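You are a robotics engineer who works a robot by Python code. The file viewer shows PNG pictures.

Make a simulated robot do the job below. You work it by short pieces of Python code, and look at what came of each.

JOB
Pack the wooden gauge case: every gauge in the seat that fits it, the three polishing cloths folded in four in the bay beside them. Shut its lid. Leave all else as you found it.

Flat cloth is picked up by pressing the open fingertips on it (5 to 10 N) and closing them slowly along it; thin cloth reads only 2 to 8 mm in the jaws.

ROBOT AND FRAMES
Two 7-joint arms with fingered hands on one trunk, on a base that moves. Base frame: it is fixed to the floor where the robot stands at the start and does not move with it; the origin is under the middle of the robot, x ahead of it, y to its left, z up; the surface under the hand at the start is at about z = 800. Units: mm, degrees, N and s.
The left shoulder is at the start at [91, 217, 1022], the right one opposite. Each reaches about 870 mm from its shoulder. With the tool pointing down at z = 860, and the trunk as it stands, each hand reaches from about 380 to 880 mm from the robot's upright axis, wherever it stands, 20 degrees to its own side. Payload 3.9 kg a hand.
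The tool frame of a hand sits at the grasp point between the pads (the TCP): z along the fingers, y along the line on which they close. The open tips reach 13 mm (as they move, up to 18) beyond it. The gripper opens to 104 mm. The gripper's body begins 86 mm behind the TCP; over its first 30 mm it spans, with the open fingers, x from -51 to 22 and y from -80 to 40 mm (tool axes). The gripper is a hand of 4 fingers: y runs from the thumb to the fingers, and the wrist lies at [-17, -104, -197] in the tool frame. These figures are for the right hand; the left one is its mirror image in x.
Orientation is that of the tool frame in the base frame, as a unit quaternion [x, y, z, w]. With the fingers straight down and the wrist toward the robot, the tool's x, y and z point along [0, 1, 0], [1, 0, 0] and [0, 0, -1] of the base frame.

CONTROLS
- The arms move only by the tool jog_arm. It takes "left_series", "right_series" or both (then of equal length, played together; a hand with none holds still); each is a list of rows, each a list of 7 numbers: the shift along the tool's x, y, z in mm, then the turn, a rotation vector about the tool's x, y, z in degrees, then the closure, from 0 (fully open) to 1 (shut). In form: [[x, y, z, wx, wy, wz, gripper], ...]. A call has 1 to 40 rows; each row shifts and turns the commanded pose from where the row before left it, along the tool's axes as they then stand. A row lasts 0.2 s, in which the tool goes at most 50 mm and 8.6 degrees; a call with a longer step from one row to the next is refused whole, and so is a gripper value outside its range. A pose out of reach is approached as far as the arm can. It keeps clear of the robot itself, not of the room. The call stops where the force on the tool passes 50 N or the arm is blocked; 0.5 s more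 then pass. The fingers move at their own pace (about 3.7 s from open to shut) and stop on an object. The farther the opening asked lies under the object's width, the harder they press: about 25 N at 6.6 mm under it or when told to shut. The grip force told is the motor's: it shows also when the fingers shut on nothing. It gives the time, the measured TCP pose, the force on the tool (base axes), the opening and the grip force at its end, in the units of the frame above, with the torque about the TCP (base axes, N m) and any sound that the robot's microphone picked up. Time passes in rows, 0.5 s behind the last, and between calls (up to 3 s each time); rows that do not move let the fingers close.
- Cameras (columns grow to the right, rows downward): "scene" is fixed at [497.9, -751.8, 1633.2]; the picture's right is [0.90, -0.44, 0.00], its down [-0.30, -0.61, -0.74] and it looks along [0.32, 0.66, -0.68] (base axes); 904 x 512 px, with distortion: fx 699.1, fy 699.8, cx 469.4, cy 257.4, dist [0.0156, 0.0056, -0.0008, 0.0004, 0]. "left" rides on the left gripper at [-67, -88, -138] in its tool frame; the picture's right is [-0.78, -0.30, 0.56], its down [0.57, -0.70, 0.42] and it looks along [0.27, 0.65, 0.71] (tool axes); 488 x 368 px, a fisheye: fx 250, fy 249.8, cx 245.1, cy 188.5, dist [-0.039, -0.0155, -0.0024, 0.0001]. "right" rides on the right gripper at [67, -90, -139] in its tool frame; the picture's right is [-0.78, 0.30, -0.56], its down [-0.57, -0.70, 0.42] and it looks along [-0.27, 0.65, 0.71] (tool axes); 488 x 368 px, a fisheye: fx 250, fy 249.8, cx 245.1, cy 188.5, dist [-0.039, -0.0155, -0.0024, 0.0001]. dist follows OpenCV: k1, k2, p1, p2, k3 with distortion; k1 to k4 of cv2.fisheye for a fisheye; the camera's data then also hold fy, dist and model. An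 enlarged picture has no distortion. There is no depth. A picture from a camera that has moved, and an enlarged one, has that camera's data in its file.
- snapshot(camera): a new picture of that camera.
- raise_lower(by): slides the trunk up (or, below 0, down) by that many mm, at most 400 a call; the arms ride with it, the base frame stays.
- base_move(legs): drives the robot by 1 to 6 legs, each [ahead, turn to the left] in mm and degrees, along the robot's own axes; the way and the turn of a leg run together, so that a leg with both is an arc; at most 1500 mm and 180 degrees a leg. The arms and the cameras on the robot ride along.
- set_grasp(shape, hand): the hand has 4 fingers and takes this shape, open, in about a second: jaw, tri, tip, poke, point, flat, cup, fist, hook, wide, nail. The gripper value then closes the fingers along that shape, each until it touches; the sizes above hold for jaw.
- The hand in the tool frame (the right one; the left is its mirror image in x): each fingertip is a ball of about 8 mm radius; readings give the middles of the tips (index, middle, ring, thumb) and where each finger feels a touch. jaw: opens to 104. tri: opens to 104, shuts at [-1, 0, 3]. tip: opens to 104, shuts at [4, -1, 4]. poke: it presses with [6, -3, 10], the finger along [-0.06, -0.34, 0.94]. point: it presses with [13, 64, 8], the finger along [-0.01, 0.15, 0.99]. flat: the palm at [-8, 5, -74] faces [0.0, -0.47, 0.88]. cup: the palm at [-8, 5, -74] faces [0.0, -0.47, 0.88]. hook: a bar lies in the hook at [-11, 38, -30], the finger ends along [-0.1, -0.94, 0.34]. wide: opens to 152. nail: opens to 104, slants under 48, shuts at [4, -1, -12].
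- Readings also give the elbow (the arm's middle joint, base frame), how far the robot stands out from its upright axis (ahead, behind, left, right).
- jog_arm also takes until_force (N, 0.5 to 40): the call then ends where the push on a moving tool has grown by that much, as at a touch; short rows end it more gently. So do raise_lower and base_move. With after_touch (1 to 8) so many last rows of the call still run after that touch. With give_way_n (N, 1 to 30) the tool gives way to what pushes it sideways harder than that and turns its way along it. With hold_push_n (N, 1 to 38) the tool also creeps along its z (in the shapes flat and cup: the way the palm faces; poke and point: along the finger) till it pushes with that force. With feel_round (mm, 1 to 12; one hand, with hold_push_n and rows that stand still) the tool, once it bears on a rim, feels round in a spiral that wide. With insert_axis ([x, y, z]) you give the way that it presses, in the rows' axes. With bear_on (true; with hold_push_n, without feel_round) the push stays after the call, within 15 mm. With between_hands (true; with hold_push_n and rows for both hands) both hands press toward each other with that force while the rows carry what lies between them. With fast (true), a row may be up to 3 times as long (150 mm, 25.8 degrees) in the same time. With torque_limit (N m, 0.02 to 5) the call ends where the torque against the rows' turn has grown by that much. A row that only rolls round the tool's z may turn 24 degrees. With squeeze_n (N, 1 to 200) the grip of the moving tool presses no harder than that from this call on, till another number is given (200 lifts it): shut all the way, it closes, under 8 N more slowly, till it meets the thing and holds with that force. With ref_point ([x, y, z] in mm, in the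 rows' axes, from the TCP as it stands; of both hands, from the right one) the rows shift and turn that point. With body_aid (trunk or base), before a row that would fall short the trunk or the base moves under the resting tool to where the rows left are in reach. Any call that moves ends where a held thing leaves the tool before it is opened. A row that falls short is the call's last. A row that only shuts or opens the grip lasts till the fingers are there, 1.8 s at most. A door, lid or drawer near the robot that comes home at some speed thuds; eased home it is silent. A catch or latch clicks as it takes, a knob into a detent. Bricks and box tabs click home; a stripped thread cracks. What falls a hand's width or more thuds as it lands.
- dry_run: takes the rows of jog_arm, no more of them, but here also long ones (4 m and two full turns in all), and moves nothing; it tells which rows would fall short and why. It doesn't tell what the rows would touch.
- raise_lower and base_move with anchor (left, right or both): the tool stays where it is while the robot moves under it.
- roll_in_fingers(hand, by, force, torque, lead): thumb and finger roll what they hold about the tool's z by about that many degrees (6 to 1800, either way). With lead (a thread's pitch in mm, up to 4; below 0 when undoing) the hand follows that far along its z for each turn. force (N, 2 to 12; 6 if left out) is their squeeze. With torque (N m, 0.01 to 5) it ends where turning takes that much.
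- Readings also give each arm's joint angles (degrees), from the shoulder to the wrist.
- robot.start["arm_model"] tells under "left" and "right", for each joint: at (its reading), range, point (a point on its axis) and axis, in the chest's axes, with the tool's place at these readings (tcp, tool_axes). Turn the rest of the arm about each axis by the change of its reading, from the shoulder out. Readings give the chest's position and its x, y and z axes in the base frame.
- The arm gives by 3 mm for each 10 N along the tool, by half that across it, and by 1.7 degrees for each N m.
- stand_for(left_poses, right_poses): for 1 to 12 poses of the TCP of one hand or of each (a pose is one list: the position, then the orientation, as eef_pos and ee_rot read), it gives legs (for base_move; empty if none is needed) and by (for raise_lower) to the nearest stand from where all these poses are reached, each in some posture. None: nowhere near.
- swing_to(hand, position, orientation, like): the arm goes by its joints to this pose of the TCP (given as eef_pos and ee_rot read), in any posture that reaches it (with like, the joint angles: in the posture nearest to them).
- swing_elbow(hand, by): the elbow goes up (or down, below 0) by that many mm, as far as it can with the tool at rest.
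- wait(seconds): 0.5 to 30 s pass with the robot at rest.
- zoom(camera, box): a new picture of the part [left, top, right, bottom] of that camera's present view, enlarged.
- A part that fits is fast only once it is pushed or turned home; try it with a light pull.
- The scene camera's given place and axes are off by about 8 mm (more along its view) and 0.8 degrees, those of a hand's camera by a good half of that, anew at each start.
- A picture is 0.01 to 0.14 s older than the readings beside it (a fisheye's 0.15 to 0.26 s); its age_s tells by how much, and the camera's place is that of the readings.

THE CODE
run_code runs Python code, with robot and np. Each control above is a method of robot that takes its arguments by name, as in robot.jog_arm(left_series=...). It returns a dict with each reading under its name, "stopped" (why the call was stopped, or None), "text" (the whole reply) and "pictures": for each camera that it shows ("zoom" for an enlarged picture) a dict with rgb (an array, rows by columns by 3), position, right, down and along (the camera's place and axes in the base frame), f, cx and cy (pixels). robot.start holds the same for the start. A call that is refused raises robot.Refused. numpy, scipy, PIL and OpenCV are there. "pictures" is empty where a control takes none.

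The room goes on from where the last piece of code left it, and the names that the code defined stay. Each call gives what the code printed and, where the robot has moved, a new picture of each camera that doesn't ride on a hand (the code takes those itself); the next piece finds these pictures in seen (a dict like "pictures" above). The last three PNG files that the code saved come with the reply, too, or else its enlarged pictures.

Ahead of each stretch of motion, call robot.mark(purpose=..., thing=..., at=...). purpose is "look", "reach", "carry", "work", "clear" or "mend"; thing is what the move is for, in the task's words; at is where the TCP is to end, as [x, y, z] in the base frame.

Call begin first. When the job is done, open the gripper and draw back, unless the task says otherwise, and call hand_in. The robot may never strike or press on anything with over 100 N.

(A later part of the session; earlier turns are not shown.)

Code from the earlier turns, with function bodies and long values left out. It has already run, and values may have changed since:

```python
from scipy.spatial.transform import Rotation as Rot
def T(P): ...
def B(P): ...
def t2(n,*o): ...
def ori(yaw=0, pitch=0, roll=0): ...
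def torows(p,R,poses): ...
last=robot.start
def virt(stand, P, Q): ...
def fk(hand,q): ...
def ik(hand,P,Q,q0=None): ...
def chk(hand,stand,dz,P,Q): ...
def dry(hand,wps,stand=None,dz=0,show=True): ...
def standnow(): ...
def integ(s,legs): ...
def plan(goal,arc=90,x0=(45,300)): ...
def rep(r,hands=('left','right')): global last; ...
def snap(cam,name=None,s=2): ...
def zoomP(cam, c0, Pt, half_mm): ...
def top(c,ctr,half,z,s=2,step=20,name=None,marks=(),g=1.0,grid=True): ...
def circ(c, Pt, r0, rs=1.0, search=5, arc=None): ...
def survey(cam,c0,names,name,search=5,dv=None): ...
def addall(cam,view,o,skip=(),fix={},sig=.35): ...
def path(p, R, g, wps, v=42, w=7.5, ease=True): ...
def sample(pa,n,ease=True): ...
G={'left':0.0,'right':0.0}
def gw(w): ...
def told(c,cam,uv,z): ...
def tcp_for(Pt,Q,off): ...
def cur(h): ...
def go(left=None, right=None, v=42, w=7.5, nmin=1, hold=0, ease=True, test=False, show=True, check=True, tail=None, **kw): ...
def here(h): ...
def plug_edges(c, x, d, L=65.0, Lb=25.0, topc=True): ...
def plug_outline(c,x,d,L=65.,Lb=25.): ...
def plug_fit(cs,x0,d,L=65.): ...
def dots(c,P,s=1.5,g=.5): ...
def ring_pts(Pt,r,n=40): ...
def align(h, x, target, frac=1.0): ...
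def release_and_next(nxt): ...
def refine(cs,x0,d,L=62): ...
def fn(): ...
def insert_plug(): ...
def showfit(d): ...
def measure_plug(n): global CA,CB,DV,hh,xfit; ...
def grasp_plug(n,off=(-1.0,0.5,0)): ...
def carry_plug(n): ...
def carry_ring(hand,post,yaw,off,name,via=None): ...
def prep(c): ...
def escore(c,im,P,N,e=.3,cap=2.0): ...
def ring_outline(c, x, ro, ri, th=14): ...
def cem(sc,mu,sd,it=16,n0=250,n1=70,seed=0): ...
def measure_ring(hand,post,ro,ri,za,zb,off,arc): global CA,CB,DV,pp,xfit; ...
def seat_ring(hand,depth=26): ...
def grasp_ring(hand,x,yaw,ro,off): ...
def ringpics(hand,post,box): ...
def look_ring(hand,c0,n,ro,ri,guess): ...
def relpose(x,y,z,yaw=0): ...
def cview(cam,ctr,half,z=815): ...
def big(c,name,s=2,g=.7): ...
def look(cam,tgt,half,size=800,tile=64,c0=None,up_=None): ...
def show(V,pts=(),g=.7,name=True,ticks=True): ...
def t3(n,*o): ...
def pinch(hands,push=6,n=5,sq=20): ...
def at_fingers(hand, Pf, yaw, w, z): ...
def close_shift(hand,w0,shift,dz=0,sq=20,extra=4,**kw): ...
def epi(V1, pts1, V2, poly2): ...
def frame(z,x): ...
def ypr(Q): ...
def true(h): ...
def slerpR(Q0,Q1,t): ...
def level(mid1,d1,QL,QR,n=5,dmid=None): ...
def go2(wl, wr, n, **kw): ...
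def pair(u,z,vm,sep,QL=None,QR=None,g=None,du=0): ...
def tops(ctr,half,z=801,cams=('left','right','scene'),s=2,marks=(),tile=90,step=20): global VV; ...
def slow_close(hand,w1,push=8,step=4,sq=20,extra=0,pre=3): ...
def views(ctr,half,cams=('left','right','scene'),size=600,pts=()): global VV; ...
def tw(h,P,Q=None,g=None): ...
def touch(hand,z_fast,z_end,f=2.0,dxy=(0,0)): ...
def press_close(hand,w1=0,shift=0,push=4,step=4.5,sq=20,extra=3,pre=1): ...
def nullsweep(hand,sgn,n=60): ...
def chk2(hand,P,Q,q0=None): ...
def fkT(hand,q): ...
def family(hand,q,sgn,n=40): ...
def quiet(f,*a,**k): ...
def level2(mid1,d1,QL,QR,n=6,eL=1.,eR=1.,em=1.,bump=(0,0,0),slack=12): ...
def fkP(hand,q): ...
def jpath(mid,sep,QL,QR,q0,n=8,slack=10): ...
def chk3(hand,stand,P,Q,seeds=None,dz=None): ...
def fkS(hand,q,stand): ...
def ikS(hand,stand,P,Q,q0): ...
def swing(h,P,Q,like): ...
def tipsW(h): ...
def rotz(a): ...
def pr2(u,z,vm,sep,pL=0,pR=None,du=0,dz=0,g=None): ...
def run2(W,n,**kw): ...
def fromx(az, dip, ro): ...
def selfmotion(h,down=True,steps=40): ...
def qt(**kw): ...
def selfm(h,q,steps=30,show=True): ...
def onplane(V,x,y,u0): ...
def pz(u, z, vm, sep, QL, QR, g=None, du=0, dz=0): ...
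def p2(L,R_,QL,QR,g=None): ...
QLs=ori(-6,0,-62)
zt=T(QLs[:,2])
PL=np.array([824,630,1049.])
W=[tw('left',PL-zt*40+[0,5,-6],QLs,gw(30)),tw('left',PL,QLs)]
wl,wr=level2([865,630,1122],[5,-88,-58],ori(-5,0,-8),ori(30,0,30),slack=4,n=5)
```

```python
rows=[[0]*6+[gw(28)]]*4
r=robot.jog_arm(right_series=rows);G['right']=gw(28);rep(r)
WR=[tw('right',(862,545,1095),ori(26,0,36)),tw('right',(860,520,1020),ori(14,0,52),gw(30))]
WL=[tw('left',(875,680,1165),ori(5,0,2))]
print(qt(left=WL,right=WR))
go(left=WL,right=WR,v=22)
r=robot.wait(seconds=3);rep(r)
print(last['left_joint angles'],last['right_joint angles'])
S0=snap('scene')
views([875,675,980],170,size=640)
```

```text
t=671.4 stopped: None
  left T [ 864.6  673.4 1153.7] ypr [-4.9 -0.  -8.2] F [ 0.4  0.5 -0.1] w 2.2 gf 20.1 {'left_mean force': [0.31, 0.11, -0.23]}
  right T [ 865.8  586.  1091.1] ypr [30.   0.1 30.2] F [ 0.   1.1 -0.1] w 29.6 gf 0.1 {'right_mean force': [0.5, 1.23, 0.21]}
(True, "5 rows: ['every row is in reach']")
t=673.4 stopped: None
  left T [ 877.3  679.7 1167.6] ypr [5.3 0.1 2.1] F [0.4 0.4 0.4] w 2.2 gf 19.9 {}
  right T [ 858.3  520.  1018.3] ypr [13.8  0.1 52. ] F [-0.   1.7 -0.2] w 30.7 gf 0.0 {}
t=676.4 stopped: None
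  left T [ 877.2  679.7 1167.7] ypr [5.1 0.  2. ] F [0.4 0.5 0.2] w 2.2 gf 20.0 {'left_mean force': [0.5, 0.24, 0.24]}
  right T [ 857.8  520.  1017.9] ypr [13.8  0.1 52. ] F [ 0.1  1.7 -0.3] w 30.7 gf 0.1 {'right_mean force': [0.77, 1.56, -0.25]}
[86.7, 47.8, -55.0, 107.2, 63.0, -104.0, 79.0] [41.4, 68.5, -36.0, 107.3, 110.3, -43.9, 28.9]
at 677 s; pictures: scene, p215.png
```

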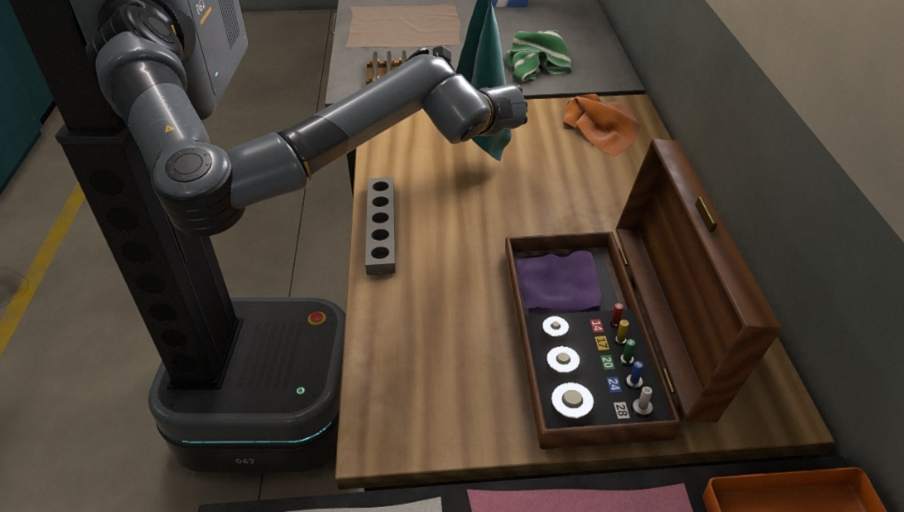

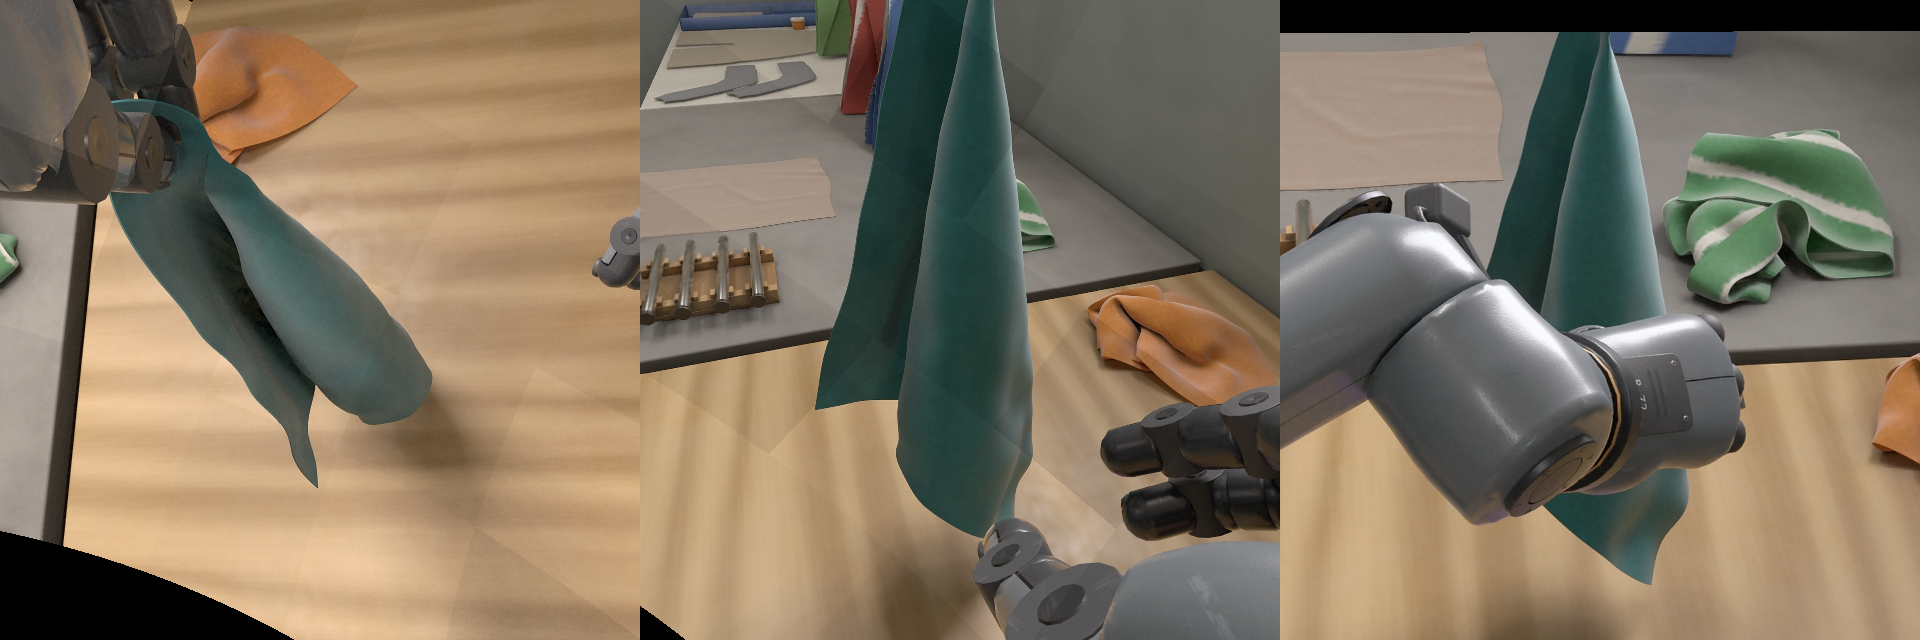

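```python
c4=t3('C4',(VV['left'],317,487),(VV['right'],175,408))
views(c4+[20,0,10],60,size=800,cams=('left','right'))
c4=t3('C4',(VV['left'],400,400),(VV['right'],400,400))
```

```text
C4 [791.6 688.9 927.4] [1.9 1.9]
C4 [811.6 688.9 937.3] [0.1 0.1]
at 677 s; pictures: p216.png
```

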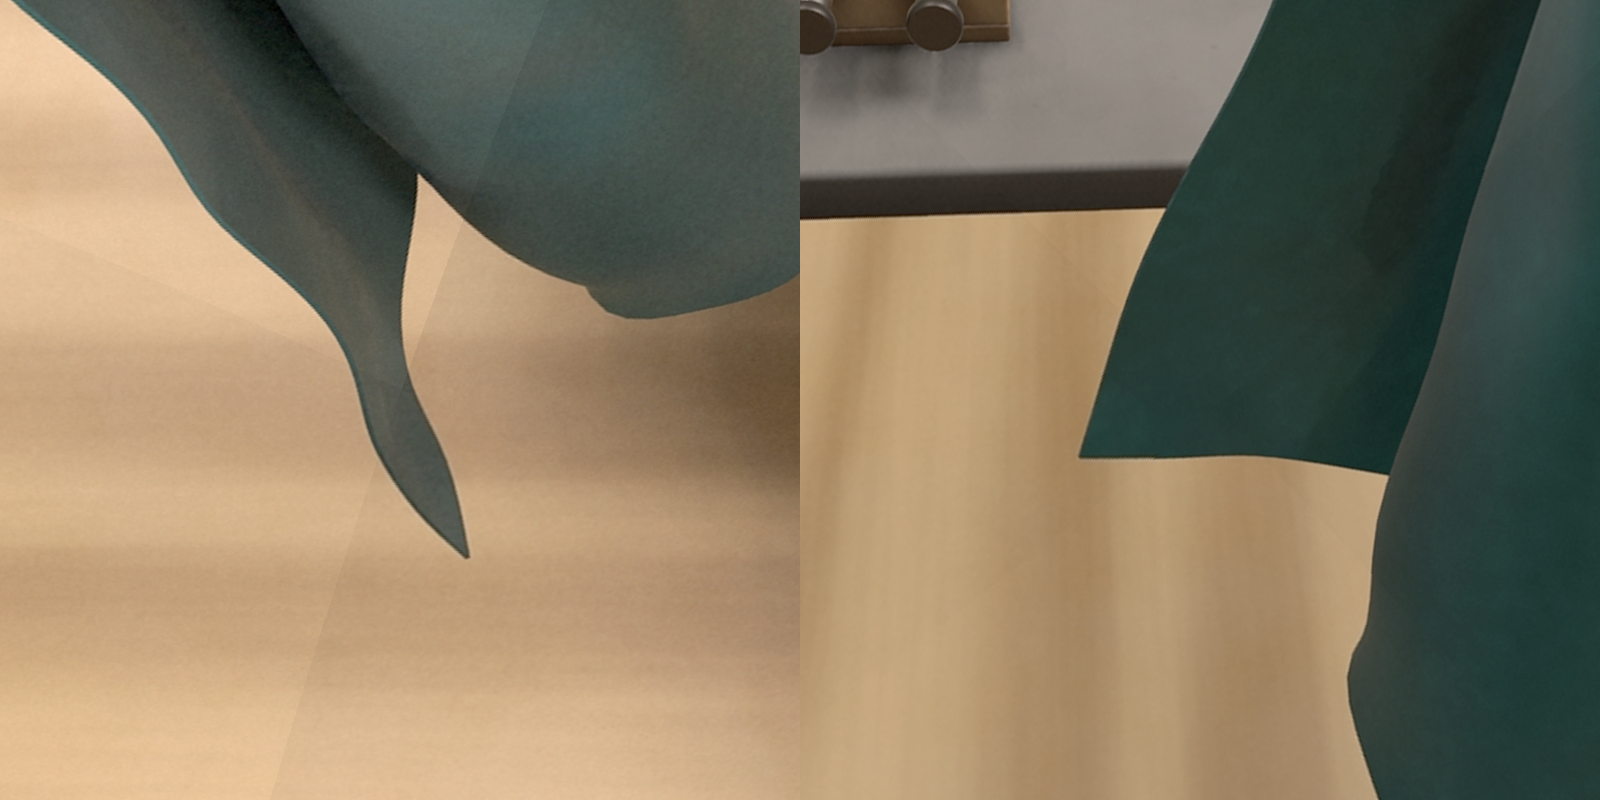

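```python
c4=t3('C4',(VV['left'],468,557),(VV['right'],280,457))
print('bottom edge');epi(VV['left'],[(452,470),(420,400),(403,330),(408,260),(417,180)],VV['right'],[(280,457),(360,457),(450,455),(520,462),(590,474)])
print('upper edge');epi(VV['right'],[(300,390),(330,300),(370,205),(420,110),(470,10)],VV['left'],[(468,557),(420,510),(380,460),(360,395),(330,325),(270,270),(210,210),(160,130),(100,70),(20,5)])
st=standnow()
for yw in (45,55,65,75):
    print(yw,qt(left=[tw('left',(920,680,1165),ori(yw,0,2))]),chk3('left',st,(920,680,1165),ori(yw,0,2),seeds=[last['left_joint angles']]))
```

```text
C4 [790.7 678.9 935.8] [2.7 2.7]
bottom edge
(452, 470) [801.1 681.9 932.7] [0. 0.] [332. 457.]
(420, 400) [812.3 688.4 926.4] [0. 0.] [404. 456.]
(403, 330) [823.7 692.2 922. ] [0. 0.] [475.8 457.6]
(408, 260) [835.  691.9 919.6] [0. 0.] [547.2 466.7]
(417, 180) [844.6 690.5 919.4] [3.1 3.1] [589.6 473.9]
upper edge
(300, 390) [796.8 686.2 942.4] [0. 0.] [409.5 496.9]
(330, 300) [801.5 686.5 958.8] [0. 0.] [379.8 459.2]
(370, 205) [807.3 684.  977. ] [0. 0.] [364.5 409.5]
(420, 110) [813.9 683.1 992.8] [0. 0.] [340.4 349.2]
(470, 10) [ 820.6  686.3 1005.8] [0. 0.] [288.3 286.7]
45 (True, "6 rows: ['every row is in reach']") [ 129   36 -109   82  102  -91  110] e0 m24 el[ 616  882 1388]
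55 (True, "7 rows: ['every row is in reach']") [ 131   31 -113   76  108  -94  115] e0 m21 el[ 613  855 1388]
65 (True, "9 rows: ['every row is in reach']") [ 131   25 -116   68  114  -98  120] e0 m17 el[ 612  829 1383]
75 (True, "11 rows: ['every row is in reach']") [ 131   20 -120   59  120 -103  124] e0 m12 el[ 614  804 1370]
at 677 s; pictures: scene
```

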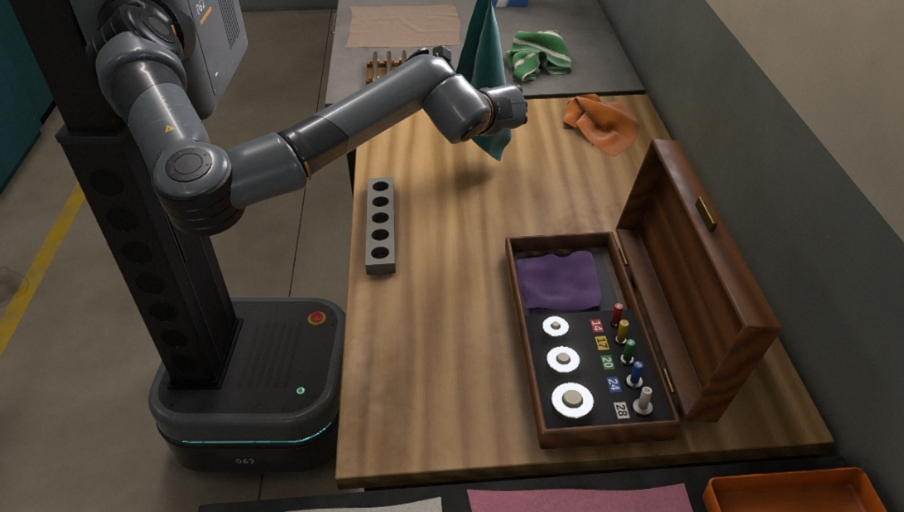

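```python
WL=[tw('left',(915,690,1165),ori(65,0,2))]
WR=[tw('right',(858,520,1000),ori(-6,0,58),gw(30))]
print(qt(left=WL,right=WR))
print(chk3('right',st,(870,640,950),ori(-14,0,62),seeds=[last['right_joint angles']]))
robot.mark(purpose='mend',thing='teal polishing cloth',at=B([858,520,1000]).tolist())
go(left=WL,right=WR,v=20,w=4.5)
r=robot.wait(seconds=4);rep(r)
print(last['left_joint angles'],last['right_joint angles'])
S0=snap('scene')
views([890,660,960],120,size=640)
```

```text
(True, "9 rows: ['every row is in reach']")
[ 14  26 -31 116  26 -43  79] e0 m28 el[425 339 920]
t=680.3 stopped: None
  left T [ 917.3  689.  1167.6] ypr [65.3 -0.1  2. ] F [0.4 0.6 0.2] w 1.5 gf 20.3 {}
  right T [855.5 520.2 997.9] ypr [-6.  -0.1 57.9] F [-0.1  1.8  0.2] w 30.7 gf 0.0 {}
t=684.3 stopped: None
  left T [ 917.4  689.3 1167.5] ypr [65.2 -0.1  2. ] F [0.3 0.6 0.2] w 1.5 gf 20.0 {'left_mean force': [0.46, 0.26, 0.27]}
  right T [855.5 520.3 997.7] ypr [-6.  -0.1 57.9] F [-0.   1.7  0.2] w 30.7 gf 0.1 {'right_mean force': [0.53, 1.68, 0.22]}
[123.1, 31.9, -102.3, 72.5, 102.0, -105.9, 123.9] [32.3, 75.3, -43.3, 121.4, 69.8, -20.3, 75.2]
at 684 s; pictures: scene, p217.png
```

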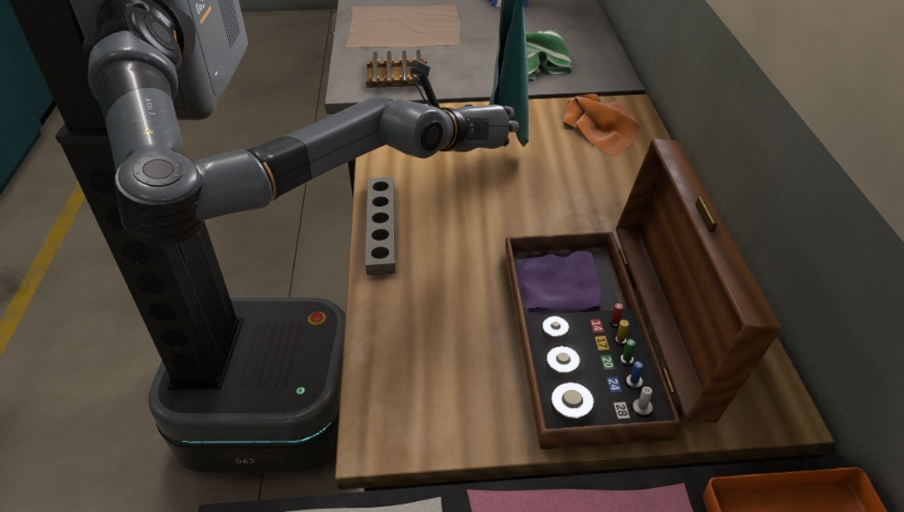

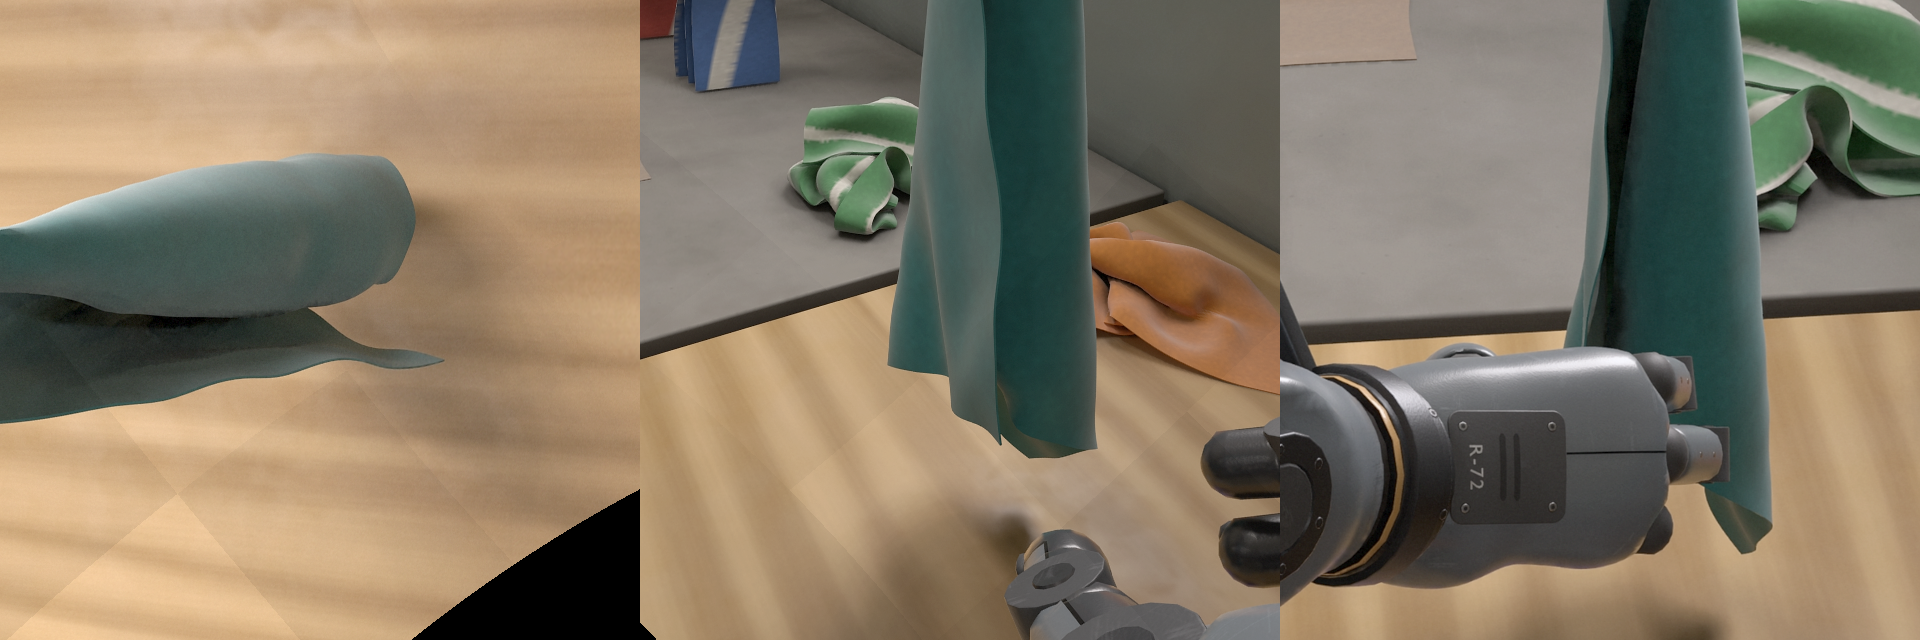

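```python
c4=t3('C4',(VV['left'],444,361),(VV['right'],361,444))
views(c4+[0,20,10],55,size=800,cams=('left','right'))
```

```text
C4 [875.5 612.9 943.5] [3. 3.]
at 684 s; pictures: p218.png
```

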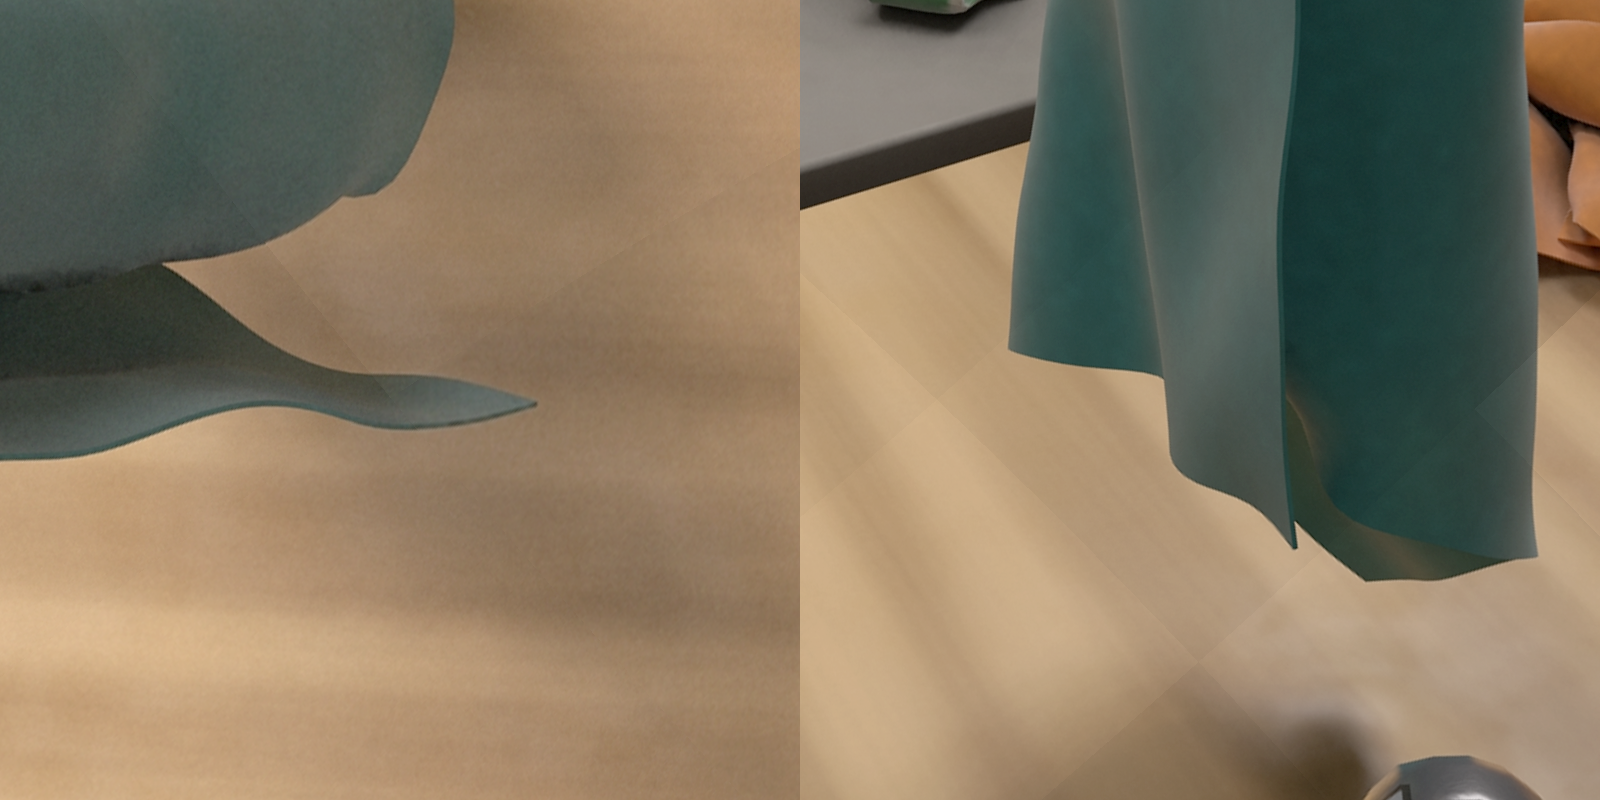

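```python
c4=t3('C4',(VV['left'],537,404),(VV['right'],496,548))
print('bottom edge');epi(VV['left'],[(480,383),(420,376),(340,372),(270,345),(210,300),(165,265)],VV['right'],[(496,548),(470,515),(430,493),(385,478),(370,450),(366,380),(320,368),(208,348)])
print('upper edge');epi(VV['right'],[(488,460),(484,380),(479,240),(490,120),(498,10)],VV['left'],[(537,404),(480,420),(410,429),(350,422),(290,404),(230,406),(150,435),(70,458),(0,459)])
def ray(V,x,y):
    o=T(V['position']);d=T(V['along']+(x-V['cx'])/V['f']*V['right']+(y-V['cy'])/V['f']*V['down']);return o,d/np.linalg.norm(d)
o,d=ray(VV['right'],496,548);print(o+d*((c4-o)@d))
```

```text
C4 [875.6 613.  943. ] [2.9 2.9]
bottom edge
(480, 383) [876.2 623.3 942.4] [0. 0.] [439.3 498.1]
(420, 376) [876.1 632.7 937.7] [0. 0.] [404.1 484.4]
(340, 372) [876.8 643.9 940. ] [0. 0.] [368.7 426.9]
(270, 345) [880.5 654.  940.7] [0. 0.] [357.3 377.7]
(210, 300) [885.4 665.1 931.3] [0. 0.] [350.5 376. ]
(165, 265) [889.4 673.9 923.8] [0. 0.] [345.7 374.7]
upper edge
(488, 460) [876.5 613.  957.3] [0.5 0.5] [537. 404.]
(484, 380) [877.3 614.9 968.8] [0. 0.] [514.9 410.2]
(479, 240) [878.9 619.4 987.2] [0. 0.] [459.4 422.7]
(490, 120) [ 881.2  621.3 1002.6] [0. 0.] [423.7 427.2]
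(498, 10) [ 883.6  624.  1015.3] [0. 0.] [382.  425.7]
[877.6 610.9 942.4]
at 684 s; pictures: none, as the robot has not moved
```

```python
QRs=ori(-4,0,60);zt=T(QRs[:,2]);PR=np.array([877,629,957.])
W=[tw('right',PR-zt*42+[0,-6,-8],QRs,gw(28)),tw('right',PR,QRs)]
print(qt(right=W))
robot.mark(purpose='mend',thing='teal polishing cloth',at=B(PR).tolist())
go(right=W,v=18)
S0=snap('scene')
print(tipsW('right'),last['right_joint angles'])
views(PR,50,size=800,cams=('left','right'))
```

```text
(True, "3 rows: ['every row is in reach']")
t=686.3 stopped: None
  right T [874.3 628.5 954.5] ypr [-4.1 -0.  60.1] F [-0.4  1.7  0. ] w 29.2 gf 0.0 {}
[array([899.4, 635.1, 962.2]), array([898.1, 625.1, 944.6]), array([864.5, 568.6, 957.4]), array([853.5, 632.8, 955.4])] [31.9, 50.5, -46.7, 113.1, 45.8, -27.3, 83.8]
at 686 s; pictures: scene, p219.png
```

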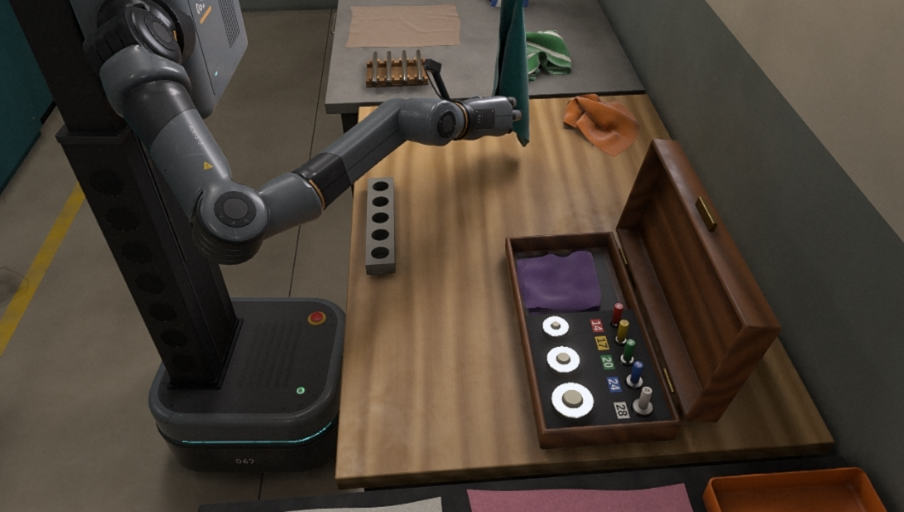

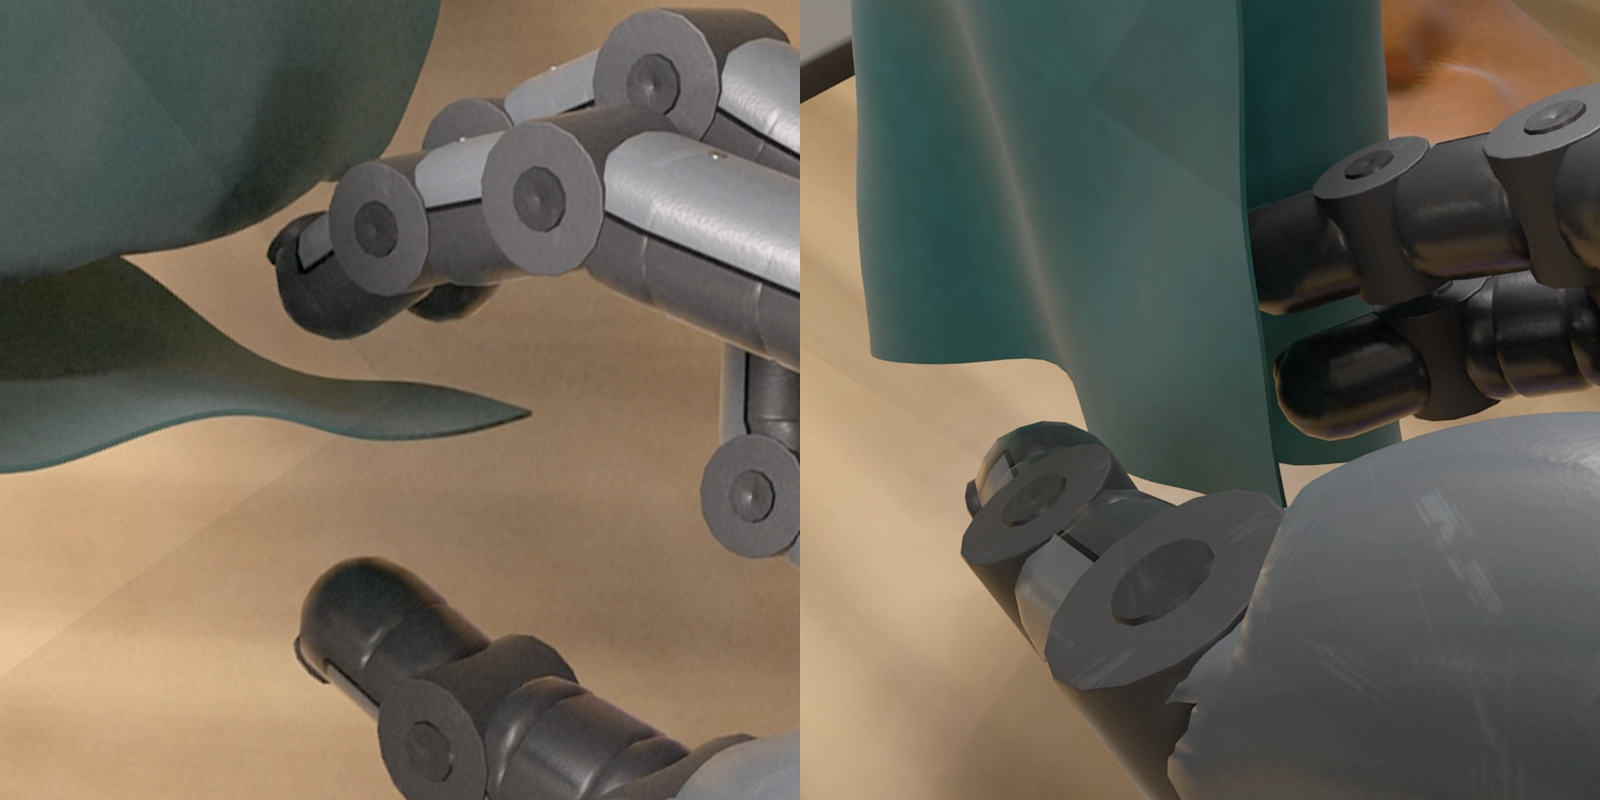

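```python
close_shift('right',28,1,dz=0)
S0=snap('scene')
print(last['right_fingertips'],true('left'),true('right'),np.linalg.norm(true('left')-true('right')))
views(PR,50,size=800,cams=('left','right'))
Ls=[((900,690,1158),ori(15,0,2)),((888,698,1153),ori(-35,-6,4)),((884,714,1138),ori(-80,-12,7)),((877,737,1108),ori(-122,-18,11)),((868,755,1078),ori(-163,-24,14))]
Rs=[((874,622,962),ori(0,0,57)),((872,605,975),ori(6,0,48)),((871,580,995),ori(11,0,36)),((870,555,1035),ori(14,0,20)),((868,545,1078),ori(14,0,6))]
wl=[tw('left',*a) for a in Ls];wr=[tw('right',*a) for a in Rs]
print([np.linalg.norm(np.array(a[0])-b[0]).round() for a,b in zip(Ls,Rs)])
print(go2(wl,wr,36,test=True))
```

```text
t=690.4 stopped: None
  right T [876.1 628.6 954.5] ypr [-4.1  0.  60.2] F [-0.3  2.   0.7] w 0.0 gf 20.2 {'right_mean force': [0.49, 1.95, 0.69]}
[[7.3, 3.4, 4.4], [-10.6, 0.9, 3.7], [-29.4, -5.0, -63.8], [-0.8, -6.4, 4.6]] [ 914.4  689.8 1164.4] [878.1 628.6 956.5] 219.75963627333735
[np.float64(209.0), np.float64(201.0), np.float64(196.0), np.float64(196.0), np.float64(210.0)]
['every row is in reach']
True
at 690 s; pictures: scene, p220.png
```

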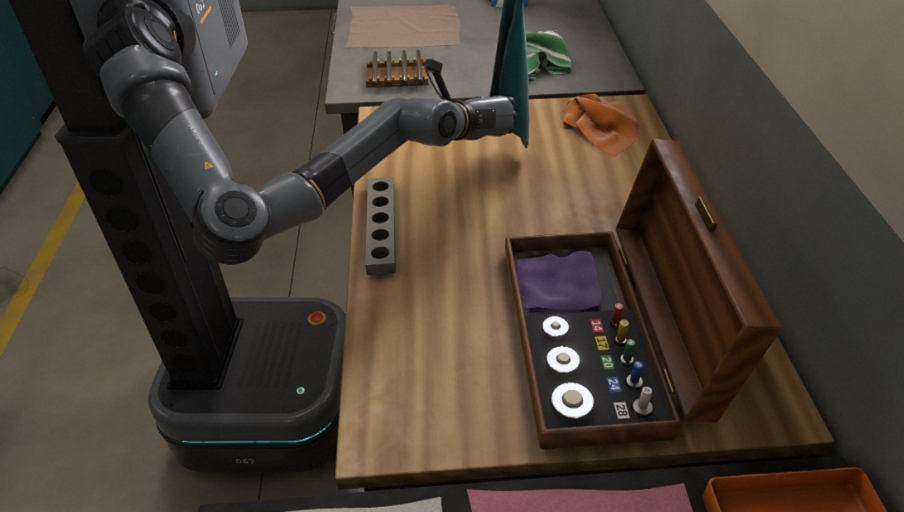

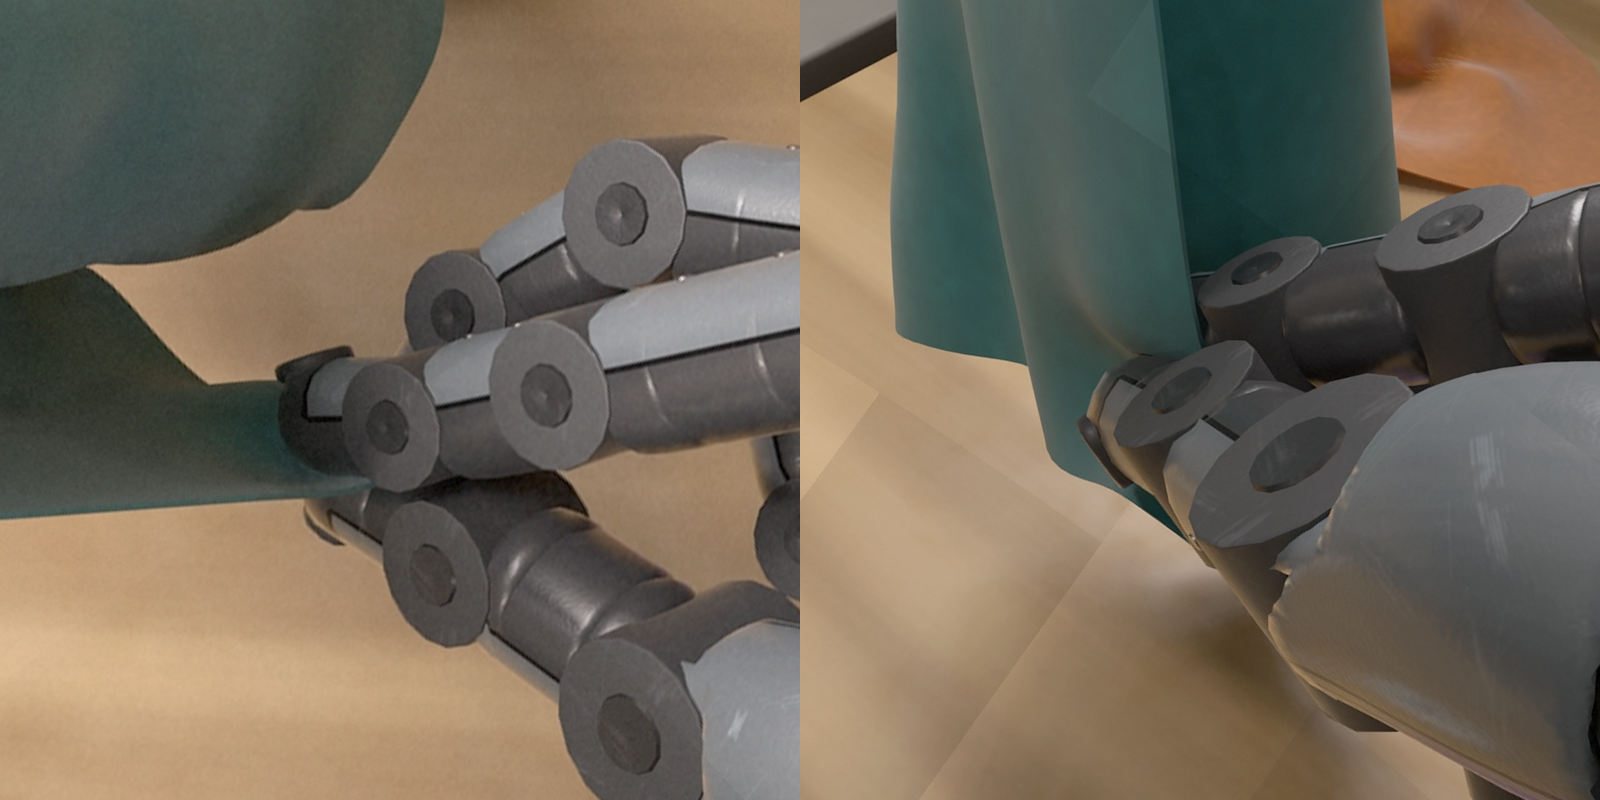

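```python
robot.mark(purpose='work',thing='teal polishing cloth',at=B([868,545,1078]).tolist())
go2(wl,wr,36)
r=robot.wait(seconds=2);rep(r)
print(last['left_joint angles'],last['right_joint angles'])
S0=snap('scene')
views([868,650,970],190,size=640)
```

```text
t=698.1 stopped: None
  left T [ 869.2  753.8 1080.2] ypr [-162.9  -23.8   14. ] F [ 0.1 -1.8  0. ] w 1.9 gf 19.9 {}
  right T [ 866.1  545.9 1077.1] ypr [14.1 -0.2  5.8] F [0.1 3.1 0. ] w 0.0 gf 20.0 {}
t=700.1 stopped: None
  left T [ 869.6  754.1 1080. ] ypr [-162.9  -23.7   13.9] F [-0.3 -1.7  0. ] w 1.9 gf 20.4 {'left_mean force': [-0.52, -1.67, 0.01]}
  right T [ 866.2  546.4 1076.8] ypr [14.1 -0.2  5.8] F [-0.   3.1 -0.1] w 0.0 gf 20.2 {'right_mean force': [1.09, 2.86, -0.06]}
[94.0, 62.4, -72.2, 96.3, 121.8, -88.2, -109.2] [73.0, 66.2, -57.3, 116.9, 71.7, -68.2, 52.1]
at 700 s; pictures: scene, p221.png
```

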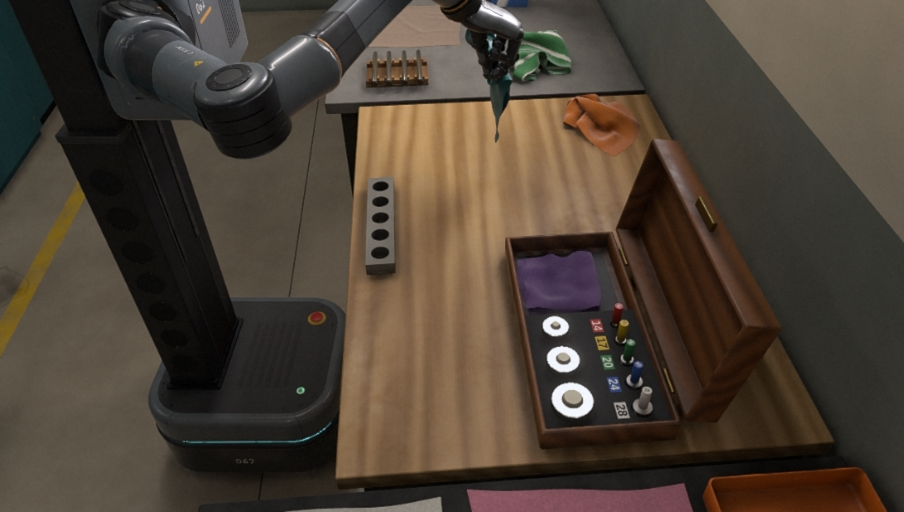

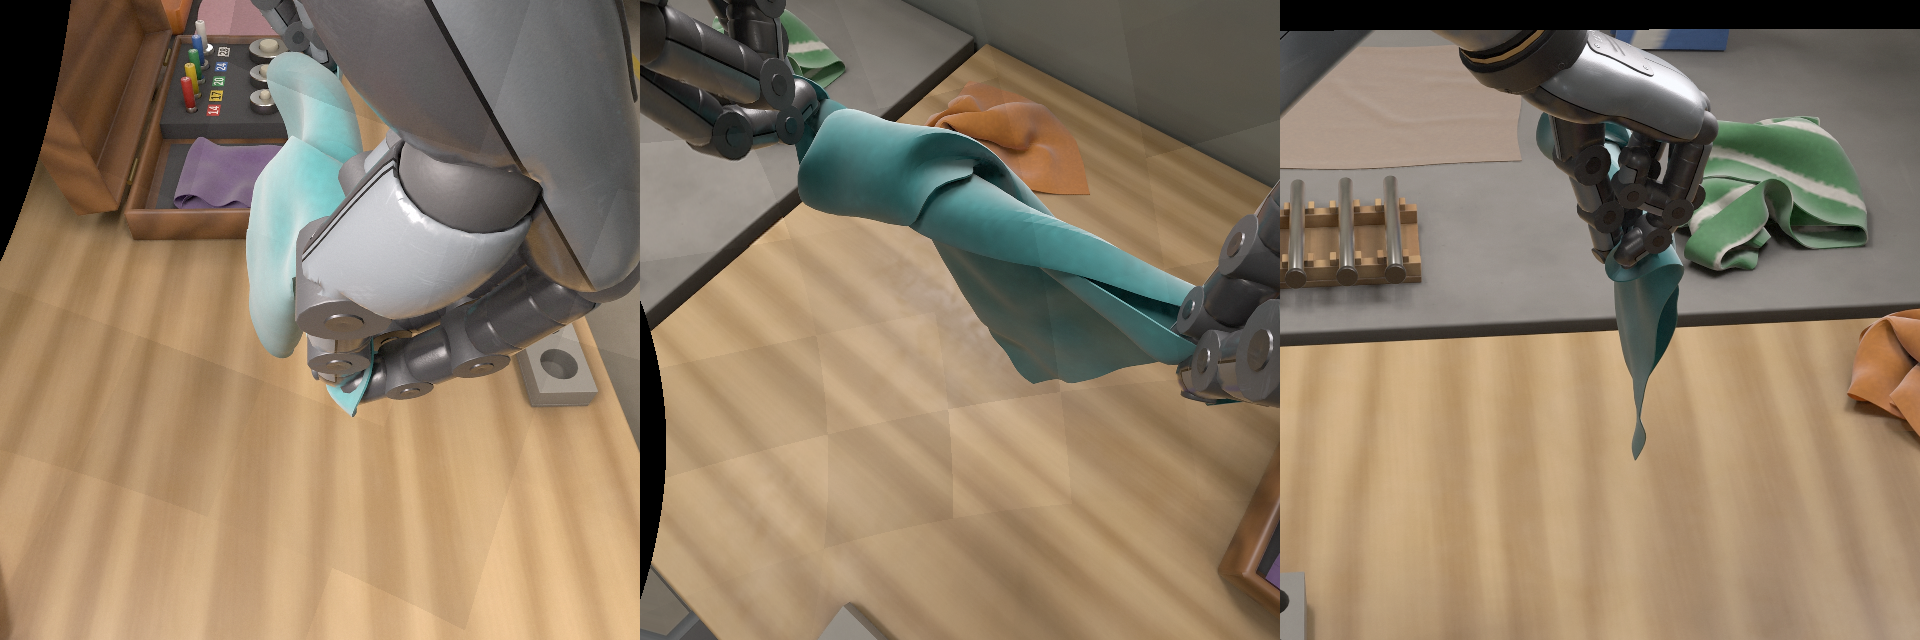

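```python
st=standnow()
def lean(Q,p,r=0):
    # tip the fingers ahead by p and to the left by r, in table axes
    return Rot.from_rotvec(B([r,0,0]),degrees=True).as_matrix()@Rot.from_rotvec(B([0,-p,0]),degrees=True).as_matrix()@Q
seeds=[[123,32,-102,72,102,-106,124],[60,20,-40,90,60,-90,160],[20,10,0,100,60,-80,165]]
for P in [(868,756,1078),(995,756,905),(900,760,825)]:
    for yw in (70,90,110,130):
        for p,rr in ((15,0),(30,0),(30,-20)):
            res=[]
            for q0 in seeds:
                q,e,m,el=ikS('left',st,P,lean(ori(yw,0,0),p,rr),q0);res.append((e>1,-m,np.round(q).astype(int).tolist(),round(e,1)))
            res.sort();print(P,yw,p,rr,res[0])
```

```text
(868, 756, 1078) 70 15 0 (np.False_, np.float64(-14.037178840241836), [128, 49, -115, 114, 92, -91, 158], np.float64(0.0))
(868, 756, 1078) 70 30 0 (np.False_, np.float64(-2.842170943040401e-14), [114, 54, -104, 123, 71, -102, 172], np.float64(0.0))
(868, 756, 1078) 70 30 -20 (np.False_, np.float64(-0.7120290136370784), [86, 64, -75, 128, 61, -103, 171], np.float64(0.0))
(868, 756, 1078) 90 15 0 (np.False_, np.float64(-5.371701820515625), [137, 39, -125, 104, 113, -86, 167], np.float64(0.0))
(868, 756, 1078) 90 30 0 (np.True_, np.float64(-1.4210854715202004e-13), [94, 53, -80, 113, 70, -115, 172], np.float64(37.8))
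(868, 756, 1078) 90 30 -20 (np.True_, np.float64(-2.842170943040401e-14), [158, 31, -147, 116, 128, -47, 172], np.float64(12.0))
(868, 756, 1078) 110 15 0 (np.False_, np.float64(-1.0977484521390579e-07), [140, 30, -133, 92, 133, -85, 172], np.float64(0.0))
(868, 756, 1078) 110 30 0 (np.True_, np.float64(-2.842170943040401e-14), [155, 15, -147, 99, 145, -66, 172], np.float64(18.6))
(868, 756, 1078) 110 30 -20 (np.True_, np.float64(-1.5063505998114124e-12), [156, 30, -147, 107, 146, -53, 172], np.float64(10.4))
(868, 756, 1078) 130 15 0 (np.True_, np.float64(-2.842170943040401e-14), [143, 17, -147, 79, 159, -85, 172], np.float64(1.3))
(868, 756, 1078) 130 30 0 (np.True_, np.float64(-5.684341886080802e-14), [149, 20, -147, 88, 155, -74, 172], np.float64(51.8))
(868, 756, 1078) 130 30 -20 (np.True_, np.float64(-2.5295321393059567e-12), [151, 33, -147, 96, 160, -61, 172], np.float64(25.8))
(995, 756, 905) 70 15 0 (np.False_, np.float64(-22.74141678873626), [84, 34, -95, 78, 57, -92, 146], np.float64(0.0))
(995, 756, 905) 70 30 0 (np.False_, np.float64(-21.87337634864842), [39, -1, -24, 69, -37, -93, 113], np.float64(0.0))
(995, 756, 905) 70 30 -20 (np.False_, np.float64(-24.514377258055504), [35, 2, -20, 80, -21, -90, 117], np.float64(0.0))
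(995, 756, 905) 90 15 0 (np.False_, np.float64(-13.444396153658516), [91, 27, -102, 66, 77, -92, 159], np.float64(0.0))
(995, 756, 905) 90 30 0 (np.False_, np.float64(-15.173057496689523), [46, -6, -16, 60, -36, -100, 127], np.float64(0.0))
(995, 756, 905) 90 30 -20 (np.False_, np.float64(-16.338532119164213), [42, -4, -12, 73, -20, -99, 128], np.float64(0.0))
(995, 756, 905) 110 15 0 (np.False_, np.float64(-7.0381667672318144), [97, 16, -116, 48, 103, -90, 165], np.float64(0.0))
(995, 756, 905) 110 30 0 (np.False_, np.float64(-10.77397664566594), [54, -11, -5, 50, -34, -104, 142], np.float64(0.0))
(995, 756, 905) 110 30 -20 (np.False_, np.float64(-10.874072919292857), [49, -9, 0, 64, -20, -104, 140], np.float64(0.0))
(995, 756, 905) 130 15 0 (np.True_, np.float64(-3.271656094512707), [88, 6, -93, 21, 90, -102, 169], np.float64(5.1))
(995, 756, 905) 130 30 0 (np.False_, np.float64(-8.710343234773172), [63, -14, 13, 40, -37, -105, 157], np.float64(0.0))
(995, 756, 905) 130 30 -20 (np.False_, np.float64(-8.701172817278575), [59, -13, 18, 55, -24, -106, 151], np.float64(0.0))
(900, 760, 825) 70 15 0 (np.False_, np.float64(-14.902008319242029), [25, -6, -24, 79, -39, -100, 104], np.float64(0.0))
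(900, 760, 825) 70 30 0 (np.False_, np.float64(-21.16370322649828), [17, -2, -31, 83, -46, -92, 117], np.float64(0.0))
(900, 760, 825) 70 30 -20 (np.False_, np.float64(-24.942883420308263), [14, 2, -28, 95, -30, -88, 121], np.float64(0.0))
(900, 760, 825) 90 15 0 (np.False_, np.float64(-3.2158469804273864), [65, 33, -81, 87, 50, -108, 169], np.float64(0.0))
(900, 760, 825) 90 30 0 (np.False_, np.float64(-14.838251293118262), [23, -8, -25, 77, -43, -100, 130], np.float64(0.0))
(900, 760, 825) 90 30 -20 (np.False_, np.float64(-17.68626673937277), [19, -4, -22, 90, -26, -97, 132], np.float64(0.0))
(900, 760, 825) 110 15 0 (np.True_, np.float64(-2.842170943040401e-14), [114, 6, -147, 73, 136, -64, 172], np.float64(12.5))
(900, 760, 825) 110 30 0 (np.True_, np.float64(-1.2647660696529783e-12), [41, 18, -51, 82, 11, -115, 172], np.float64(6.9))
(900, 760, 825) 110 30 -20 (np.False_, np.float64(-10.138610611636452), [24, -9, -14, 86, -22, -105, 144], np.float64(0.0))
(900, 760, 825) 130 15 0 (np.False_, np.float64(-4.831690603168681e-13), [48, -20, 11, 52, -39, -115, 150], np.float64(0.0))
(900, 760, 825) 130 30 0 (np.False_, np.float64(-4.441762474494297), [34, -16, -8, 69, -34, -111, 158], np.float64(0.0))
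(900, 760, 825) 130 30 -20 (np.False_, np.float64(-4.892033687386586), [30, -13, -4, 82, -17, -110, 155], np.float64(0.0))
at 700 s; pictures: none, as the robot has not moved
```

```python
Ls=[((877,735,1108),ori(-122,-18,11)),((884,712,1138),ori(-80,-12,7)),((888,698,1153),ori(-35,-6,4)),((898,692,1158),ori(12,0,2)),((905,692,1158),ori(58,0,2))]
Rs=[((870,562,1035),ori(14,0,20)),((871,586,995),ori(12,0,34)),((872,606,978),ori(10,0,44)),((874,618,968),ori(8,0,50)),((875,620,966),ori(8,0,50))]
wl=[tw('left',*a) for a in Ls];wr=[tw('right',*a) for a in Rs]
print([np.linalg.norm(np.array(a[0])-b[0]).round() for a,b in zip(Ls,Rs)])
robot.mark(purpose='mend',thing='teal polishing cloth',at=B([905,692,1158]).tolist())
go2(wl,wr,34)
print(last['left_joint angles'],last['right_joint angles'])
S0=snap('scene')
views([885,670,1000],170,size=640)
```

```text
[np.float64(188.0), np.float64(191.0), np.float64(198.0), np.float64(205.0), np.float64(207.0)]
t=707.7 stopped: None
  left T [ 906.7  691.9 1159.8] ypr [58.3 -0.2  1.9] F [ 0.1  0.5 -0.1] w 0.0 gf 20.0 {}
  right T [872.8 620.5 964.7] ypr [ 7.8  0.1 49.7] F [0.2 1.7 0.1] w 0.0 gf 20.3 {}
[124.8, 36.4, -103.6, 81.6, 101.3, -101.0, 122.1] [47.5, 58.5, -54.4, 111.2, 73.1, -30.8, 61.1]
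at 709 s; pictures: scene, p222.png
```

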